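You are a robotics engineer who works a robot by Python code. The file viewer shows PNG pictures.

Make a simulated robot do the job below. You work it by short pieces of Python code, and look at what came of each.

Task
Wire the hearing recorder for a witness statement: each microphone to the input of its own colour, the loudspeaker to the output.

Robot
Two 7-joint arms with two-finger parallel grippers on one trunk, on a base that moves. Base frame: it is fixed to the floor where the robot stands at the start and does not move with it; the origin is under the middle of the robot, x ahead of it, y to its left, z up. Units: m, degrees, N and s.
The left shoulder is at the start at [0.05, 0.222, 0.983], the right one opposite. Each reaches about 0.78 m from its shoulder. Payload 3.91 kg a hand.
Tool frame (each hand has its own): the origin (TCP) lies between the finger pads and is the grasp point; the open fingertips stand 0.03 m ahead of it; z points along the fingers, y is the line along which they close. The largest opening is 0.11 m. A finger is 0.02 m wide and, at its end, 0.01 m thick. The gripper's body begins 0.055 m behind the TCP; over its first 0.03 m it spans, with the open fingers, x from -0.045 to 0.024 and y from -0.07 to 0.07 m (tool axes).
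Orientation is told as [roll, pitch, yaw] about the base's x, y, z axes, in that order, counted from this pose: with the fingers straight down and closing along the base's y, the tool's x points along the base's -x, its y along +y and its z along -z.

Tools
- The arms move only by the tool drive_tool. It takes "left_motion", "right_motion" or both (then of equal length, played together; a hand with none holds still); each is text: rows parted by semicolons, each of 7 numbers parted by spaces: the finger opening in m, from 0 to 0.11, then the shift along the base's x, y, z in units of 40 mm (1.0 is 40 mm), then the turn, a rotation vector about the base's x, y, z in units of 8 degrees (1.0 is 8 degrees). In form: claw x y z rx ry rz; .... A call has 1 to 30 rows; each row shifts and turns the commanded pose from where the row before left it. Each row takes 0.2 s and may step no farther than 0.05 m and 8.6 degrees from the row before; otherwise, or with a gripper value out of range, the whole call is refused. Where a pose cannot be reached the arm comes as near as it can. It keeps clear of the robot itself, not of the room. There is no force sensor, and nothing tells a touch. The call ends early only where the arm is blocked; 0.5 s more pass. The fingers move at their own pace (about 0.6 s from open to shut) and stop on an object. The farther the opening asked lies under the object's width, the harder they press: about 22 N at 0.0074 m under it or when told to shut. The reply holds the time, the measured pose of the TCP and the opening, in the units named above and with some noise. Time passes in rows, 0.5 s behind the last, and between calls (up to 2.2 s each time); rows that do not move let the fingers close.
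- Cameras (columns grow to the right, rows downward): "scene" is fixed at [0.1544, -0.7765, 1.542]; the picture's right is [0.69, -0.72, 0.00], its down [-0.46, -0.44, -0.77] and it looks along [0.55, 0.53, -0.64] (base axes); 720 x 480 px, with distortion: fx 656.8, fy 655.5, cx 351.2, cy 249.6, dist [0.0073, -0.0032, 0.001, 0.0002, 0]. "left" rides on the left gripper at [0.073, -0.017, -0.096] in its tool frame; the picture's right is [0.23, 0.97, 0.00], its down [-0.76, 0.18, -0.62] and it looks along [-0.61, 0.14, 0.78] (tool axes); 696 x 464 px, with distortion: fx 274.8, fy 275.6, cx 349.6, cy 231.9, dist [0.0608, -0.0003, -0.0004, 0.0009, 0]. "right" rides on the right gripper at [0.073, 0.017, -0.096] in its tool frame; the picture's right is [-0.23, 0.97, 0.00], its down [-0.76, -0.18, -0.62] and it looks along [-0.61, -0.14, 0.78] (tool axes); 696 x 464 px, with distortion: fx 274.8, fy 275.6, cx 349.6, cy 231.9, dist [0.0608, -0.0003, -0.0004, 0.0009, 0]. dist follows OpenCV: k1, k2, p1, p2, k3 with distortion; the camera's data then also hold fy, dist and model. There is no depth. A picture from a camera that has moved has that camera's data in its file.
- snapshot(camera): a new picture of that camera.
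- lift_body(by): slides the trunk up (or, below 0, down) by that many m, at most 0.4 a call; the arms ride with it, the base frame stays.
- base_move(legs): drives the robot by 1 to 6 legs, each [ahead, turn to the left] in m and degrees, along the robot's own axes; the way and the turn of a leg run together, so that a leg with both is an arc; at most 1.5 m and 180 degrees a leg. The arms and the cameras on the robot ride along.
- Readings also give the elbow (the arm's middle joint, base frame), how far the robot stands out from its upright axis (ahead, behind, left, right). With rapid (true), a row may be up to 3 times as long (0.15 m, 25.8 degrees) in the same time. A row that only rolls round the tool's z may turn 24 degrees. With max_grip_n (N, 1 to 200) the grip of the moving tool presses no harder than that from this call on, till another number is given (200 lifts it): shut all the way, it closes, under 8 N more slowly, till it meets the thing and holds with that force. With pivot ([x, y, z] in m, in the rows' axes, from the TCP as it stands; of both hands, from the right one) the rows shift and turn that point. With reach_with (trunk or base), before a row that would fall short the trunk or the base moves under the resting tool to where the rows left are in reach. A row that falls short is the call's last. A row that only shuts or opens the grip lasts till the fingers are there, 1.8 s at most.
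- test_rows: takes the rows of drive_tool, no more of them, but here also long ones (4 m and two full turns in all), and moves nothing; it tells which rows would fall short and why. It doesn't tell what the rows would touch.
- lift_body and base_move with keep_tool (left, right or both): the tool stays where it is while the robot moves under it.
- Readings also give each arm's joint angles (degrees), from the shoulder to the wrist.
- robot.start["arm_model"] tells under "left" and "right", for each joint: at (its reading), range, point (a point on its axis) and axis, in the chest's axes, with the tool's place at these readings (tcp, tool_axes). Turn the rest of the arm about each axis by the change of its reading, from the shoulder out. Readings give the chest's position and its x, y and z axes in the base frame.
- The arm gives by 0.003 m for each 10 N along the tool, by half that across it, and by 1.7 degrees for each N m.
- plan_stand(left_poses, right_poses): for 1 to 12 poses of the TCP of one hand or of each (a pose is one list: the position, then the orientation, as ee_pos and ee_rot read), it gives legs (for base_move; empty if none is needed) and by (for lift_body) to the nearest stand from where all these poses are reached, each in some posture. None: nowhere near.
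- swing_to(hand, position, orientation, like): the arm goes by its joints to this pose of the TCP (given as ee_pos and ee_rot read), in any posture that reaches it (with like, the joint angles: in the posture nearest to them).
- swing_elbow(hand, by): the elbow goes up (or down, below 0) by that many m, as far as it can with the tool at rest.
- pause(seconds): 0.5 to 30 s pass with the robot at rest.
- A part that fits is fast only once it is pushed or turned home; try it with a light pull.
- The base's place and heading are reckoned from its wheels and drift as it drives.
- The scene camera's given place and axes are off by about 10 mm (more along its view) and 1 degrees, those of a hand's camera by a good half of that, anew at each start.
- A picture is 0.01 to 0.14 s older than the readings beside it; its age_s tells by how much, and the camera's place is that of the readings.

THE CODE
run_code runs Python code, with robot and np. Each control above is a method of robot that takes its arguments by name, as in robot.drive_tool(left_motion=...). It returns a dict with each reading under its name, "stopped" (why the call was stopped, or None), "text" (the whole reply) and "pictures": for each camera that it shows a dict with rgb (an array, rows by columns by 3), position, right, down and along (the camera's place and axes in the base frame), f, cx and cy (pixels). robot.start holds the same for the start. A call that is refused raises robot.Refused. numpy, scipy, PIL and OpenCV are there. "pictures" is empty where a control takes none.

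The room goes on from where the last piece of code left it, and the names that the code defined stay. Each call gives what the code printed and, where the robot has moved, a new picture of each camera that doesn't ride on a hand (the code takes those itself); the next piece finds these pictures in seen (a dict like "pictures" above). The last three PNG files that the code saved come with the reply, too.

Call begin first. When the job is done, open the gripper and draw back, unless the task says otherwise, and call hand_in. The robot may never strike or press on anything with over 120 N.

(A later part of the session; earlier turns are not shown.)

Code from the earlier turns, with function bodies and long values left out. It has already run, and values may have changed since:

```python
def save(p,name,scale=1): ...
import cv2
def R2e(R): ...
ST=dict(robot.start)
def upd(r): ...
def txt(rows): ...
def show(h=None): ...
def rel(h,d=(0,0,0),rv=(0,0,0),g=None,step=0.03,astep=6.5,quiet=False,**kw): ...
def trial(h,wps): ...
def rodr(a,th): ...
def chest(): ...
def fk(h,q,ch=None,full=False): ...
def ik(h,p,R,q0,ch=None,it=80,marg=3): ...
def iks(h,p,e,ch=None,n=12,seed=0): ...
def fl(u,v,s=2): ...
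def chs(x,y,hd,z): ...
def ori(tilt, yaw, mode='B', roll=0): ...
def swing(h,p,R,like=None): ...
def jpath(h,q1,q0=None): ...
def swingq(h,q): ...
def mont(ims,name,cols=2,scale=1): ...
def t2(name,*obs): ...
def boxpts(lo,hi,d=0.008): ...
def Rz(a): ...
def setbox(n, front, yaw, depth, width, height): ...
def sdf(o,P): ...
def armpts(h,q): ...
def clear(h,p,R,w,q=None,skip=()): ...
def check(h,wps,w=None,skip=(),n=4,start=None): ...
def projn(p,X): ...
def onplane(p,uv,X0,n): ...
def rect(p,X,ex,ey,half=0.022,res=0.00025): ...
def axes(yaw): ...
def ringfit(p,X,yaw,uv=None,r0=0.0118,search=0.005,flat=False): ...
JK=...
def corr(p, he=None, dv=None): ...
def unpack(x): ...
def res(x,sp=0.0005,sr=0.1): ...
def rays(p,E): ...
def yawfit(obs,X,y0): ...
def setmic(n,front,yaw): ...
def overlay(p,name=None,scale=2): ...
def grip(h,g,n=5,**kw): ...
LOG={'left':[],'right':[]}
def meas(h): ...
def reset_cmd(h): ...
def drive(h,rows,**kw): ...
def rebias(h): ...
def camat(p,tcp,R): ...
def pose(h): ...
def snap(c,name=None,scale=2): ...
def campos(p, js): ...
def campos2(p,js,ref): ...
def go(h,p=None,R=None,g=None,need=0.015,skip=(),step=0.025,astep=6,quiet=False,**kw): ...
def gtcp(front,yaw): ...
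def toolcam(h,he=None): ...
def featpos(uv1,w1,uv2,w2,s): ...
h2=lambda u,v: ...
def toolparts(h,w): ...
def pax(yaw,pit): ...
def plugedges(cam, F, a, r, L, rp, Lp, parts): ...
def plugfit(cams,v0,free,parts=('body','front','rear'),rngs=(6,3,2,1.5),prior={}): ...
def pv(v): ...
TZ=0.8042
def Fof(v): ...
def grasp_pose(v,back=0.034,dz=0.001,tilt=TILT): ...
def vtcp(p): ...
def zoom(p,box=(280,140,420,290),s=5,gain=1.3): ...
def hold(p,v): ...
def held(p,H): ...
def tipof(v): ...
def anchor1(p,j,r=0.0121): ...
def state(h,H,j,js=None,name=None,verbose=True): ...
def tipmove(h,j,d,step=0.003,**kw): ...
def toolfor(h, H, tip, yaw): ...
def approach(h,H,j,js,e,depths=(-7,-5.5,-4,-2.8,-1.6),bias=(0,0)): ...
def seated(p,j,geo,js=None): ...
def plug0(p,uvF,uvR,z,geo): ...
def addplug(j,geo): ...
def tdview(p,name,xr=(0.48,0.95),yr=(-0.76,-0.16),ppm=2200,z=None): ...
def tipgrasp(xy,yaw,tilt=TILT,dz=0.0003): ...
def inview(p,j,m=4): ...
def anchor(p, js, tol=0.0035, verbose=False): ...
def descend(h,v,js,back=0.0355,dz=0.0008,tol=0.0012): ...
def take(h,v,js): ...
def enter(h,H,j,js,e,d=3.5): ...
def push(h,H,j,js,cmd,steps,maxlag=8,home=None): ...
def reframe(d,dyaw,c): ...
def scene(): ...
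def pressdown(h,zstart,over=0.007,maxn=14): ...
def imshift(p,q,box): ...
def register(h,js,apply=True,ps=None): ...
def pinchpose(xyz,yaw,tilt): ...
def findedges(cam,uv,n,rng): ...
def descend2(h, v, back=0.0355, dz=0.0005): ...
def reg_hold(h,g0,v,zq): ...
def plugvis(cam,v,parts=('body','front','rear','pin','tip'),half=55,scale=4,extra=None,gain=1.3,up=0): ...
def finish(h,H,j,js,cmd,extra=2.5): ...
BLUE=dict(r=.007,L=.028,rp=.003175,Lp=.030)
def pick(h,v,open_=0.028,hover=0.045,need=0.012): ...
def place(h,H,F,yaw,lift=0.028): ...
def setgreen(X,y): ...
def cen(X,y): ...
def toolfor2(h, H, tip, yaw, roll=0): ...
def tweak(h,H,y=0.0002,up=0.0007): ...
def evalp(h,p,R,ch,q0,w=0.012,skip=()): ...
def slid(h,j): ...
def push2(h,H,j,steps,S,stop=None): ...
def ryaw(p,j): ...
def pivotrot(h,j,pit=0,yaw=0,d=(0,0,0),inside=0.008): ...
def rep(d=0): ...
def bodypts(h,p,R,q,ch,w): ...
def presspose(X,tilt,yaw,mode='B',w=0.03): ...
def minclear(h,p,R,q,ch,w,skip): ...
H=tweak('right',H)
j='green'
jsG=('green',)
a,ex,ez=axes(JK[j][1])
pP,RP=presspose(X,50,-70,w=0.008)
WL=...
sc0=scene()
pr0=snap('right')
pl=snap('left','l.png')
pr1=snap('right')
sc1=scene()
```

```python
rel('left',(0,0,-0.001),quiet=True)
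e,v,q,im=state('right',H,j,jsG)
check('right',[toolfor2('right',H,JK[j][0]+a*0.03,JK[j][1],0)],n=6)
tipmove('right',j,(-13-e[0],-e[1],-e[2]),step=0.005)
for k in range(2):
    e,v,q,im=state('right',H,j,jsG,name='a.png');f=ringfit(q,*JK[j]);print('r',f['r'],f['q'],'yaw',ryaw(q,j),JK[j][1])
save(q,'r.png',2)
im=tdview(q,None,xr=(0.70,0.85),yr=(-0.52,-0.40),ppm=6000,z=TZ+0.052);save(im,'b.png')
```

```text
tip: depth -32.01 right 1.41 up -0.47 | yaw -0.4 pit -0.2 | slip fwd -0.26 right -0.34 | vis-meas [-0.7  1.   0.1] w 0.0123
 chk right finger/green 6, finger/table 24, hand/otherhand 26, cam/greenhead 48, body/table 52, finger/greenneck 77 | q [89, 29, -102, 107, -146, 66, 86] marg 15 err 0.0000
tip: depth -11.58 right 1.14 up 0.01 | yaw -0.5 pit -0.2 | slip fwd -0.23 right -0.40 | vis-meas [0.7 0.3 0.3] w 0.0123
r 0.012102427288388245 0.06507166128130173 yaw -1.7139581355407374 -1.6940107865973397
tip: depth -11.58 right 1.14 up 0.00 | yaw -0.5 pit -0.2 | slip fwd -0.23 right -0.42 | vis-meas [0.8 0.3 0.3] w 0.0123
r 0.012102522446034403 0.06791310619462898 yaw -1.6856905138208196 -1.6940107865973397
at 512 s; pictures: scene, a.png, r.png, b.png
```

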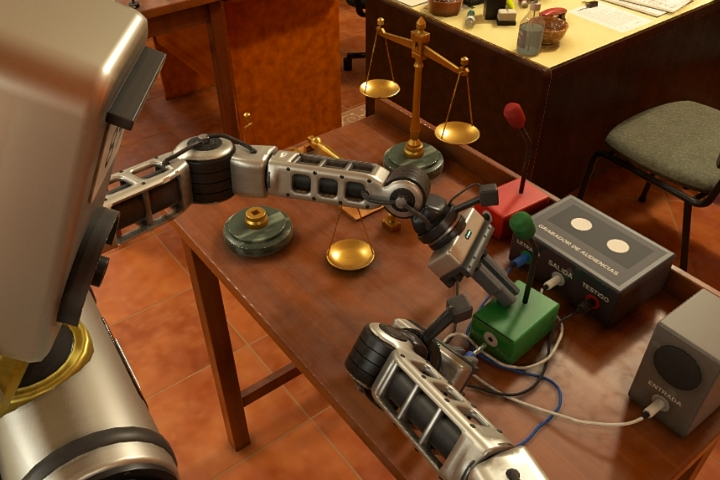

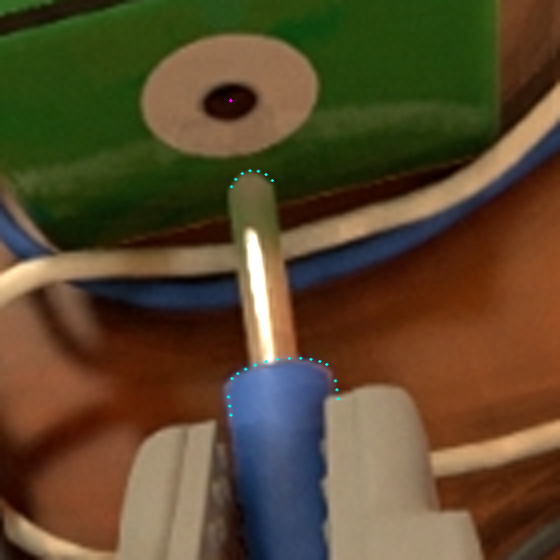

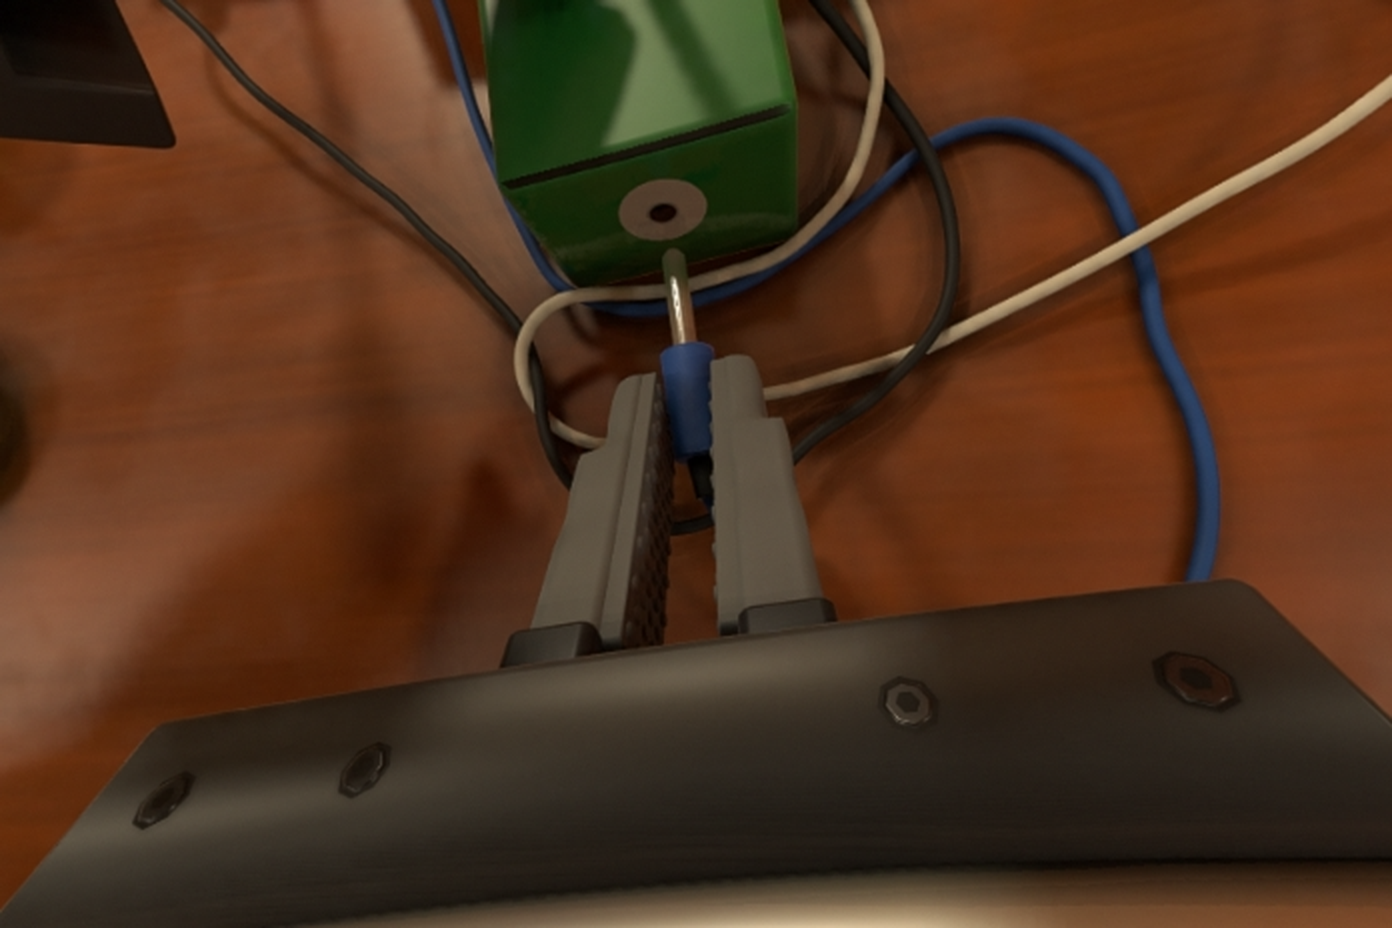

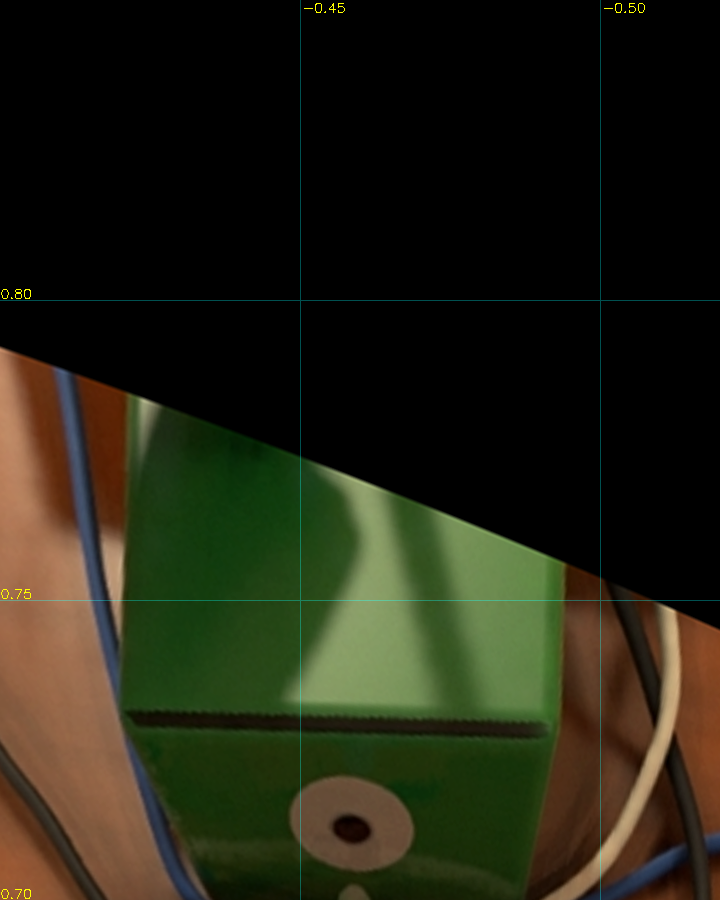

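```python
pivotrot('right',j,pit=0.4,yaw=0.25,inside=-0.012)
e,v,q,im=state('right',H,j,jsG)
e,ims=approach('right',H,j,jsG,e)
mont(ims,'a.png',3,0.8);print(ST['left_ee_pos'],ST['chest position'])
```

```text
tip: depth -12.14 right 0.52 up -0.23 | yaw 0.1 pit 0.3 | slip fwd -0.21 right -0.37 | vis-meas [ 0.3  0.  -0.5] w 0.0123
tip: depth -4.96 right -0.23 up -0.63 | yaw 0.1 pit 0.2 | slip fwd -0.26 right -0.37 | vis-meas [1.1 0.3 0.1] w 0.0123
tip: depth -5.48 right -0.17 up 0.09 | yaw 0.1 pit 0.3 | slip fwd -0.23 right -0.78 | vis-meas [-0.4  0.6 -0.3] w 0.0123
tip: depth -4.78 right 0.11 up 0.91 | yaw 0.0 pit 0.3 | slip fwd -0.19 right -0.81 | vis-meas [-0.5 -0.5 -1. ] w 0.0123
tip: depth -2.91 right -0.14 up 0.21 | yaw 0.1 pit 0.3 | slip fwd -0.26 right -0.04 | vis-meas [ 0.1 -0.  -0.2] w 0.0123
tip: depth -2.17 right -0.21 up 0.48 | yaw 0.1 pit 0.2 | slip fwd -0.32 right 0.01 | vis-meas [-0.6 -0.4 -0.5] w 0.0123
[0.7815, -0.4235, 0.8807] [0.1757, -0.2964, 1.0416]
at 516 s; pictures: scene, a.png
```

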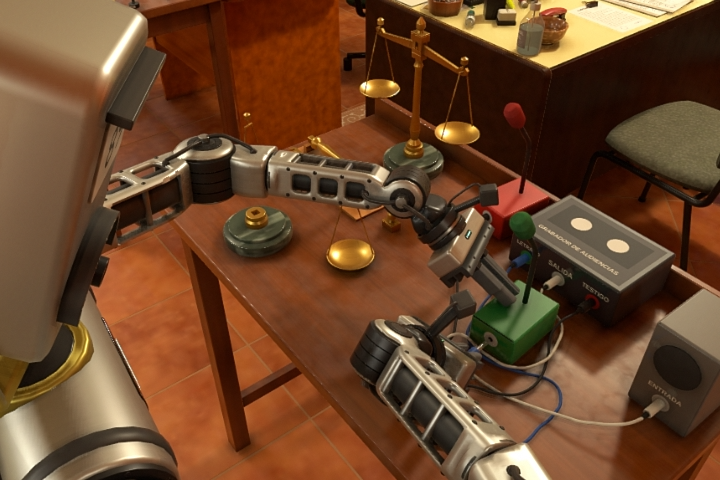

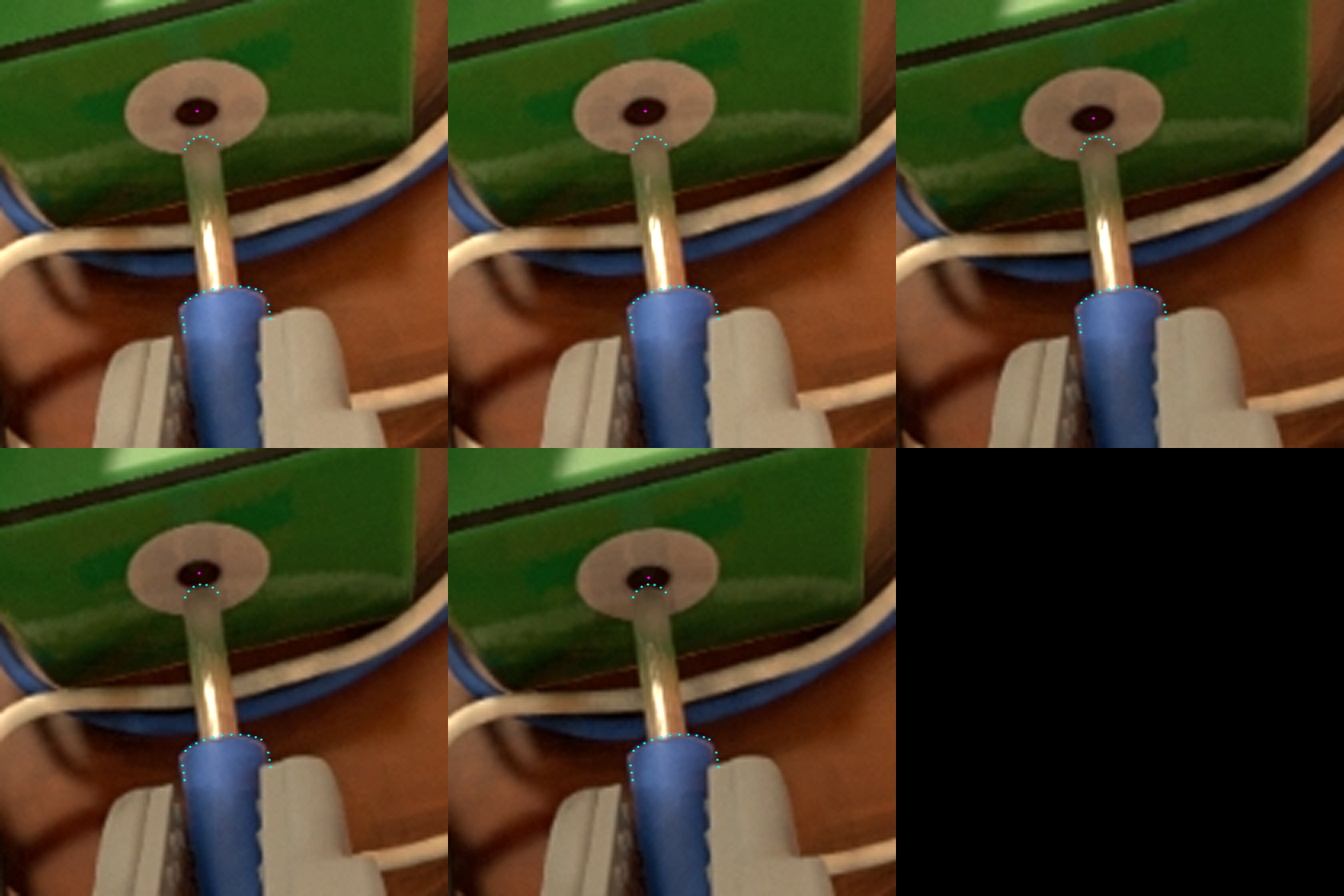

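```python
pl0=snap('left');LOG['right']=LOG['right'][-6:];print(np.mean(LOG['right'],0).round(1))
S=dict(cmd=-1.9,J0=JK[j][0].copy())
tipmove('right',j,(4,0.1,-0.1),step=0.0012);S['cmd']+=4
rep();rep(3)
if S['dep']>3.5:
    rep(4);rep(4)
save(S['p'],'r.png',2)
```

```text
[-0.7  1.8 -1.8 -0.2 -0.1 -0.1]
cmd 2.1 moved 1.4 | depth 2.28 miss -0.25 slip -0.22 | slid 0.4 side -0.3 q 0.06 r 12.18 | yaw 0.1 pit 0.2
   mic yaw -1.86 hand -1.63 [-1.1  0.7 -1.  -0.2 -0.1 -0. ]
cmd 5.1 moved 4.9 | depth 5.78 miss -0.01 slip -0.25 | slid 0.2 side 0.3 q 0.07 r 12.26 | yaw 0.0 pit 0.2
   mic yaw -1.67 hand -1.65 [-0.7  1.8  0.2 -0.2 -0.1 -0.1]
cmd 9.1 moved 10.4 | depth 9.08 miss 0.05 slip -0.06 | slid 2.0 side -0.9 q 0.07 r 11.89 | yaw -0.0 pit 0.2
   mic yaw -1.74 hand -1.71 [-0.2  1.1 -0.7 -0.3 -0.  -0.2]
cmd 13.1 moved 13.2 | depth 12.27 miss -0.20 slip -0.21 | slid 1.7 side -0.1 q 0.07 r 12.24 | yaw -0.1 pit 0.0
   mic yaw -1.84 hand -1.75 [-2.3  1.8  0.1 -0.2  0.1 -0. ]
at 520 s; pictures: scene, a.png, r.png
```

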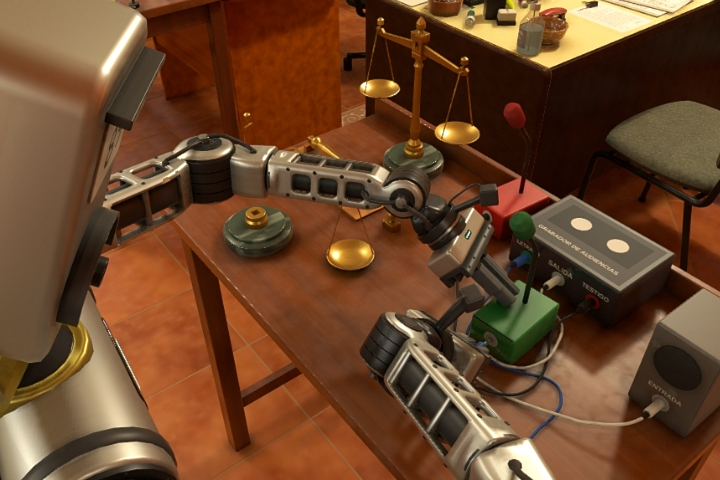

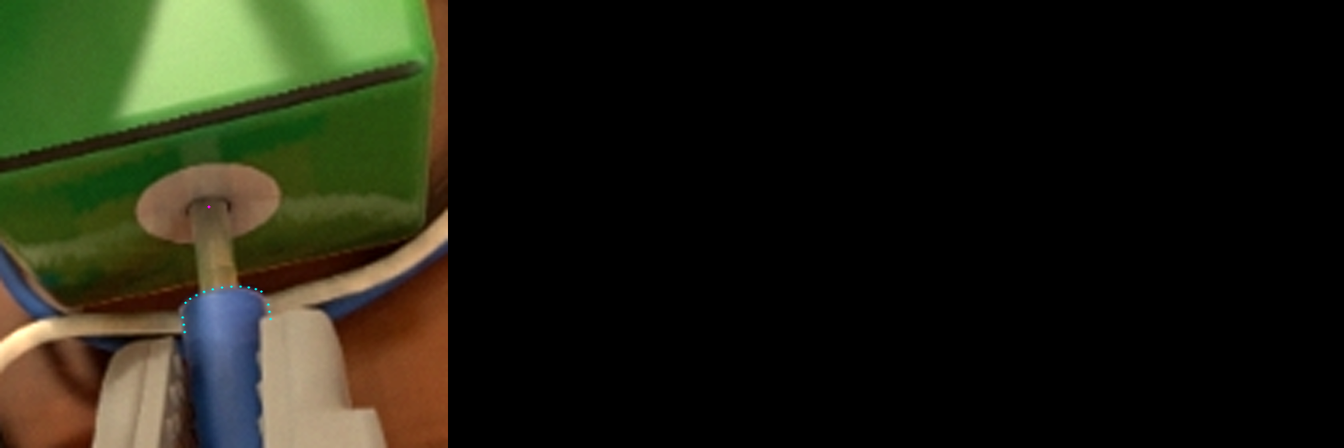

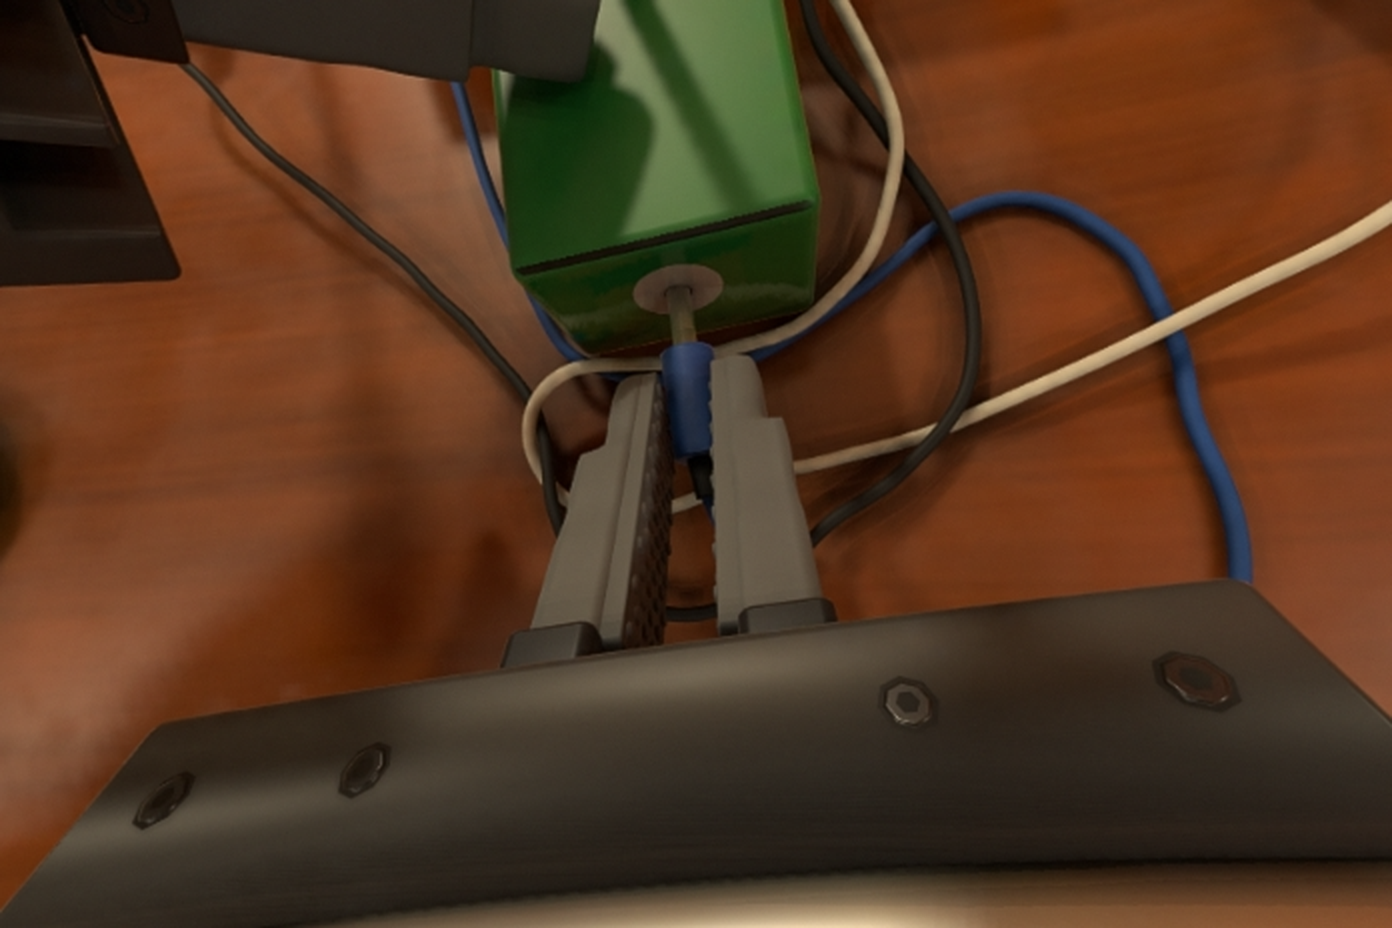

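```python
def gshift():
    s=scene();return imshift(sc1,s,(522,300,562,345)).round(2)
for d in(3,3,2,2,2,2):
    rep(d);print('      green shift px',gshift(),ST['left_ee_pos'])
    if S['cmd']-S['dep']>8: break
save(S['p'],'r.png',2)
```

```text
cmd 16.1 moved 15.6 | depth 14.94 miss -0.17 slip -0.30 | slid 1.3 side 0.0 q 0.10 r 12.24 | yaw 0.0 pit 0.0
   mic yaw -1.67 hand -1.65 [-1.9  1.4 -0.7 -0.2  0.1 -0.1]
      green shift px [ 0.   -0.01] [0.7813, -0.4236, 0.8807]
cmd 19.1 moved 16.9 | depth 17.62 miss -0.19 slip -0.31 | slid -0.5 side 0.9 q 0.07 r 12.42 | yaw -0.1 pit 0.1
   mic yaw -1.9 hand -1.76 [-3.1  0.9  0.5 -0.3 -0.  -0.3]
      green shift px [0.   0.01] [0.7813, -0.4236, 0.8807]
cmd 21.1 moved 19.0 | depth 18.56 miss -0.15 slip -0.29 | slid 0.9 side -0.1 q 0.07 r 11.92 | yaw -0.1 pit 0.1
   mic yaw -1.85 hand -1.83 [-3.5  1.7 -0.8 -0.3 -0.  -0.3]
      green shift px [-0.   -0.01] [0.7811, -0.4236, 0.8807]
cmd 23.1 moved 20.8 | depth 19.62 miss -0.02 slip -0.26 | slid 1.1 side -1.3 q 0.07 r 12.03 | yaw -0.1 pit 0.0
   mic yaw -1.77 hand -1.81 [-4.7  2.8 -0.5 -0.3  0.1 -0.3]
      green shift px [-0. -0.] [0.7807, -0.4239, 0.8809]
cmd 25.1 moved 22.3 | depth 21.86 miss 0.05 slip -0.20 | slid 0.5 side 0.3 q 0.06 r 12.23 | yaw -0.2 pit -0.0
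   mic yaw -1.87 hand -1.93 [-3.1  2.4 -0.9 -0.3  0.2 -0.3]
      green shift px [-0.   -0.02] [0.7808, -0.4238, 0.8809]
cmd 27.1 moved 22.6 | depth 23.00 miss 0.05 slip -0.30 | slid -0.4 side 0.4 q 0.09 r 12.25 | yaw -0.2 pit 0.0
   mic yaw -1.76 hand -1.91 [-4.4  1.8 -1.5 -0.3  0.3 -0.2]
      green shift px [ 0.01 -0.03] [0.7808, -0.4238, 0.8809]
at 524 s; pictures: scene, a.png, r.png
```

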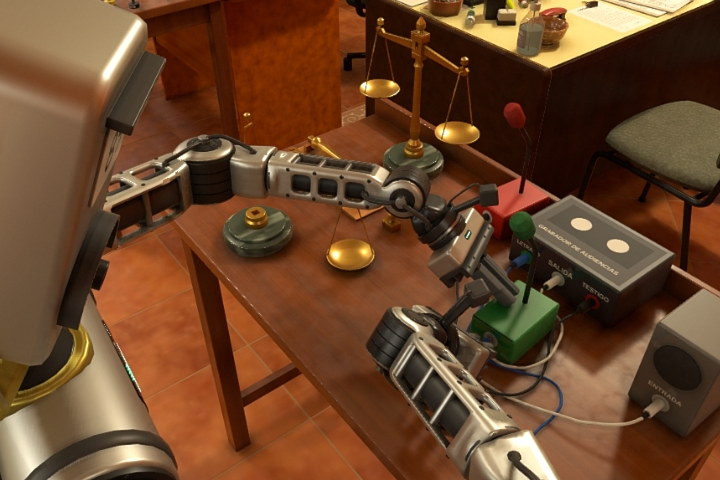

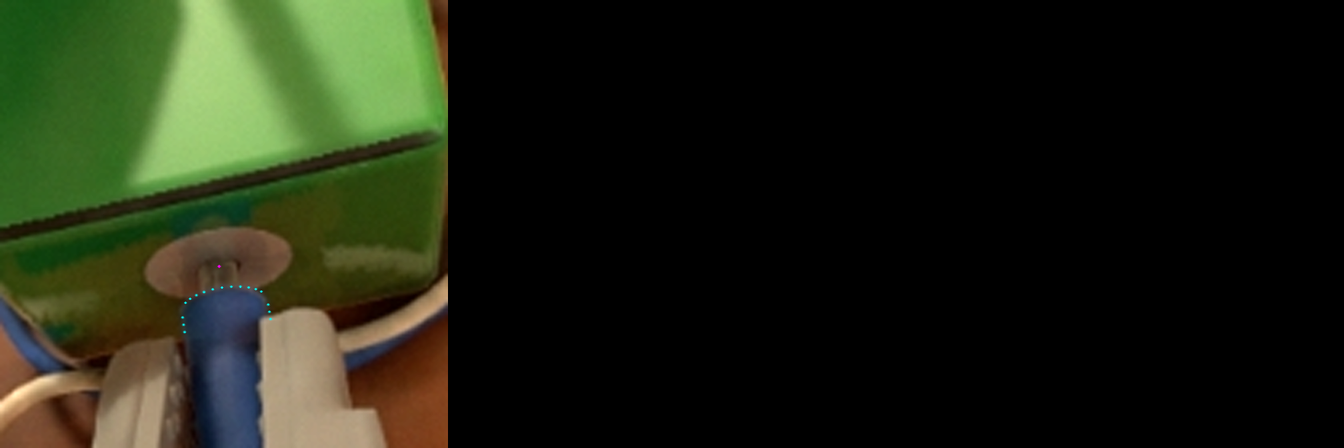

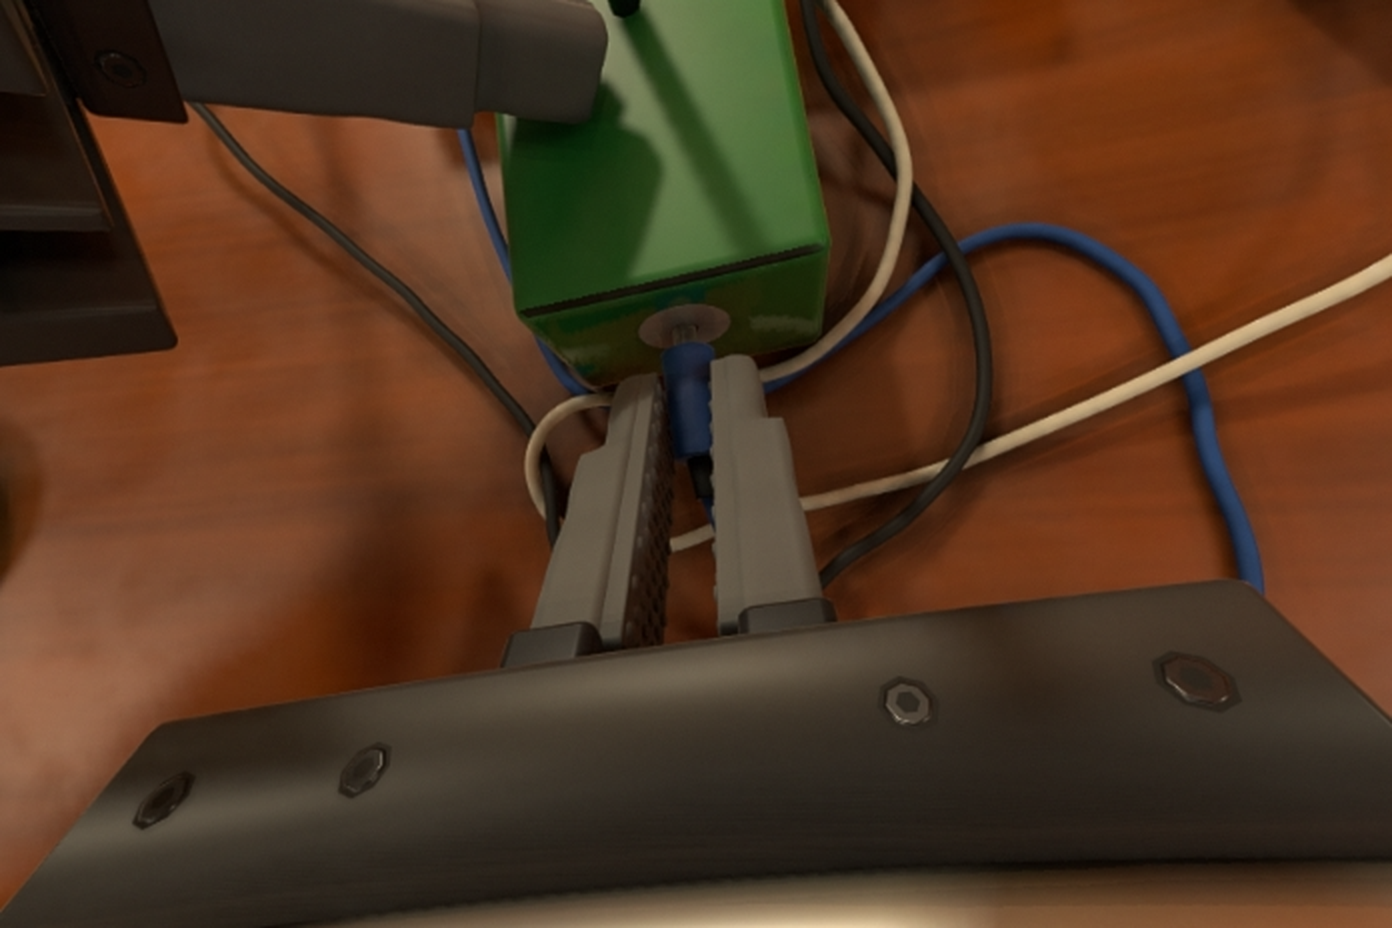

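```python
prev=S['dep'];still=0
for d in(2,2,2,1.5,1.5,1.5):
    rep(d);print('      green shift px',gshift(),ST['left_ee_pos'])
    if S['cmd']-S['dep']>7: break
save(S['p'],'r.png',2)
```

```text
cmd 29.1 moved 27.0 | depth 25.83 miss -0.05 slip -0.35 | slid 1.8 side 0.2 q 0.08 r 11.80 | yaw 0.1 pit -0.1
   mic yaw -1.75 hand -1.63 [-4.6  1.3 -0.7 -0.3  0.3  0. ]
      green shift px [ 0.01 -0.02] [0.7808, -0.4237, 0.8809]
cmd 31.1 moved 28.7 | depth 27.56 miss -0.04 slip -0.29 | slid 1.6 side -0.6 q 0.08 r 12.20 | yaw -0.0 pit -0.0
   mic yaw -1.86 hand -1.74 [-4.6  0.9 -0.7 -0.3  0.3 -0.1]
      green shift px [-0.   -0.02] [0.7808, -0.4237, 0.8809]
cmd 33.1 moved 29.2 | depth 29.66 miss -0.09 slip -0.30 | slid -0.5 side -0.3 q 0.13 r 12.49 | yaw 0.1 pit -0.0
   mic yaw -1.57 hand -1.58 [-4.6  1.6  0.  -0.3  0.3 -0.1]
      green shift px [ 0.01 -0.01] [0.7808, -0.4237, 0.8809]
cmd 34.6 moved 29.7 | depth 30.25 miss -0.03 slip -0.32 | slid -0.6 side -0.4 q 0.12 r 12.08 | yaw -0.0 pit 0.0
   mic yaw -1.63 hand -1.71 [-4.4  1.4 -0.3 -0.3  0.3 -0.2]
      green shift px [ 0.02 -0.01] [0.7808, -0.4237, 0.8809]
cmd 36.1 moved 31.8 | depth 30.31 miss -0.01 slip -0.34 | slid 1.5 side -0.7 q 0.11 r 11.70 | yaw -0.1 pit -0.2
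   mic yaw -1.63 hand -1.82 [-5.8  1.5 -0.2 -0.3  0.4 -0.3]
      green shift px [ 0.03 -0.02] [0.7807, -0.4238, 0.8809]
cmd 37.6 moved 31.8 | depth 30.32 miss -0.04 slip -0.41 | slid 1.8 side -2.4 q 0.12 r 12.18 | yaw -0.2 pit -0.4
   mic yaw -1.87 hand -1.84 [-6.3  4.2 -1.  -0.3  0.5 -0.4]
      green shift px [ 0.5  -0.65] [0.7808, -0.4237, 0.8809]
at 528 s; pictures: scene, a.png, r.png
```

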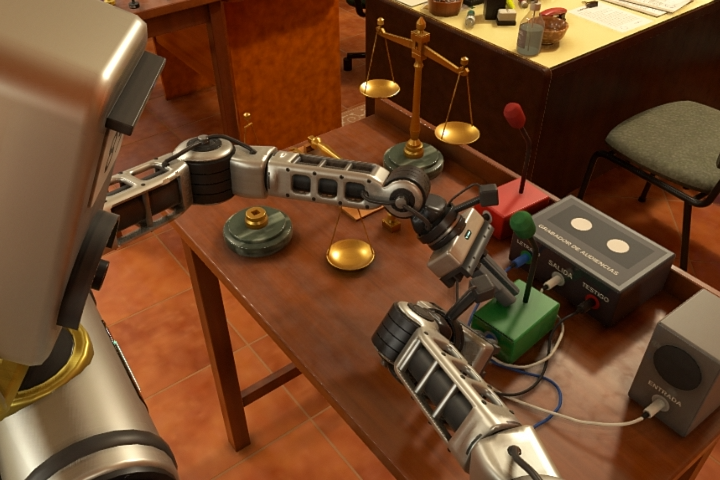

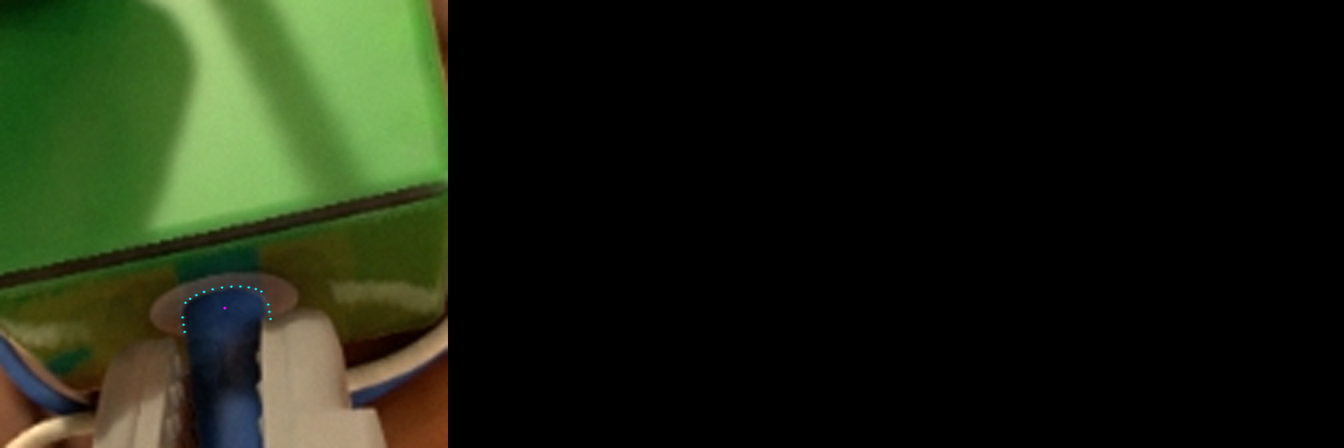

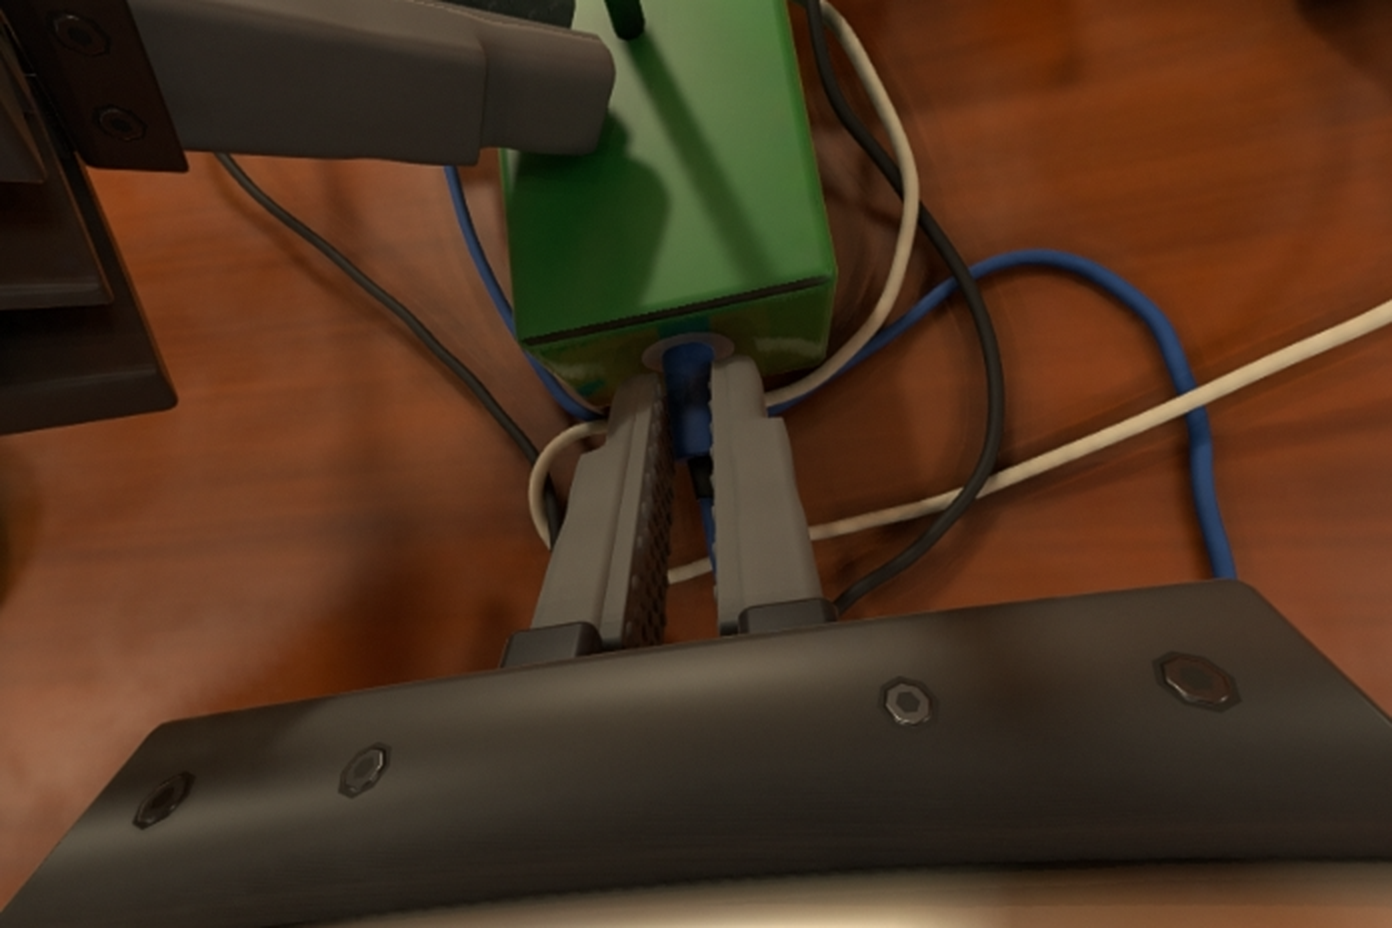

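```python
pb=S['p']
rep(-5.8);rep(-2);print(imshift(pb,S['p'],(300,120,420,160)));rep(2);print(gshift())
```

```text
cmd 31.8 moved 32.5 | depth 30.24 miss -0.19 slip -0.37 | slid 2.7 side -1.0 q 0.12 r 12.04 | yaw 0.2 pit 0.0
   mic yaw -1.91 hand -1.45 [-0.7  3.7 -1.4 -0.2  0.1 -0. ]
cmd 29.8 moved 32.6 | depth 30.19 miss -0.27 slip -0.37 | slid 2.3 side -0.4 q 0.10 r 12.17 | yaw 0.2 pit 0.2
   mic yaw -2.06 hand -1.48 [ 1.2  3.5 -1.5 -0.2 -0.1  0.2]
[-0.9866 -0.357 ]
cmd 31.8 moved 32.5 | depth 30.16 miss -0.34 slip -0.39 | slid 2.3 side -0.5 q 0.11 r 12.07 | yaw 0.2 pit 0.3
   mic yaw -2.06 hand -1.47 [-0.9  3.6 -1.5 -0.2 -0.1 -0. ]
[ 0.5  -0.65]
at 530 s; pictures: scene, a.png
```

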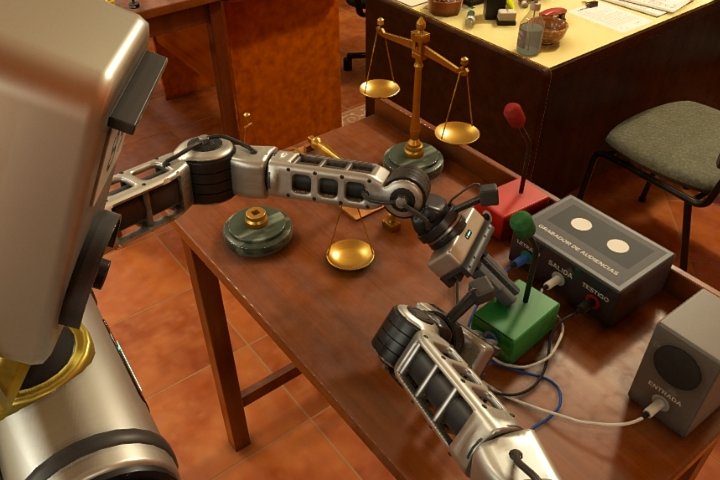

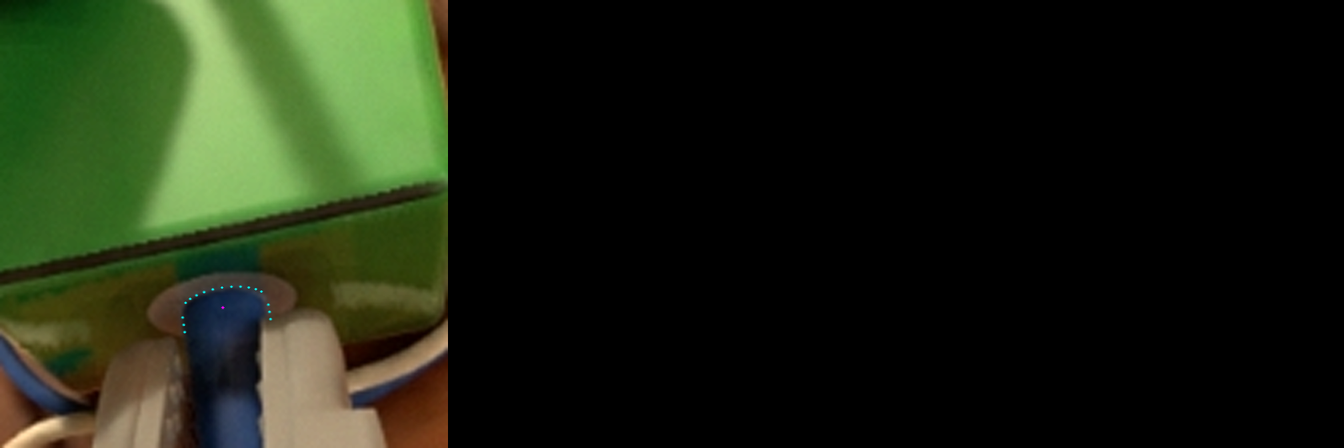

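```python
JK['green'][0]=S['J0']+a*0.002-ex*0.0008
grip('right',0.026,3)
p=snap('right','a.png')
p0,R0=pose('right');z=R0[:,2]
go('right',p0-z*0.02+[0,0,0.012],R0,step=0.01,need=0.005)
setgreen(JK['green'][0],-2.0);addplug('green',BLUE)
go('right',[0.635,-0.455,0.905],ori(50,-2),need=0.012,step=0.02)
rel('left',(0,0,0.012),step=0.004,quiet=True)
go('left',pose('left')[0]+[-0.003,0.03,0.035],need=0.004,step=0.012)
p=snap('right','r.png');pl=snap('left','l.png')
```

```text
grip right 0.0259 [0.6916, -0.4557, 0.8525] [0.4, 50.5, 178.8]
 chk right finger/green 14, hand/otherhand 32, finger/table 37, cam/greenhead 52 | q [92, 30, -100, 112, -143, 70, 85] marg 20 err 0.0000
  at [ 0.6756 -0.4542  0.8775] dp [-0.6  1.   0.3] [0.  0.  0.1] w 0.0259 J [92, 30, -101, 112, -143, 70, 86] elbz 1.0495 chz 1.0394
 chk right finger/plug_green 25, hand/otherhand 38, finger/green 44, finger/table 59 | q [96, 34, -99, 122, -139, 76, 88] marg 22 err 0.0000
  at [ 0.6364 -0.4554  0.9063] dp [ 1.4 -0.4  1.3] [ 0.1  0.1 -0.4] w 0.0259 J [95, 34, -98, 122, -139, 77, 88] elbz 1.0606 chz 1.0393
 chk left finger/greenneck 16, finger/green 20, cam/greenhead 25, cam/greenneck2 37 | q [86, 29, -83, 77, -82, 45, -16] marg 48 err 0.0000
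  at [ 0.7754 -0.3923  0.9199] dp [-0.8  0.9 -1.4] [0. 0. 0.] w 0.0089 J [87, 29, -84, 77, -82, 44, -16] elbz 1.0258 chz 1.0396
at 536 s; pictures: scene, a.png, r.png, l.png
```

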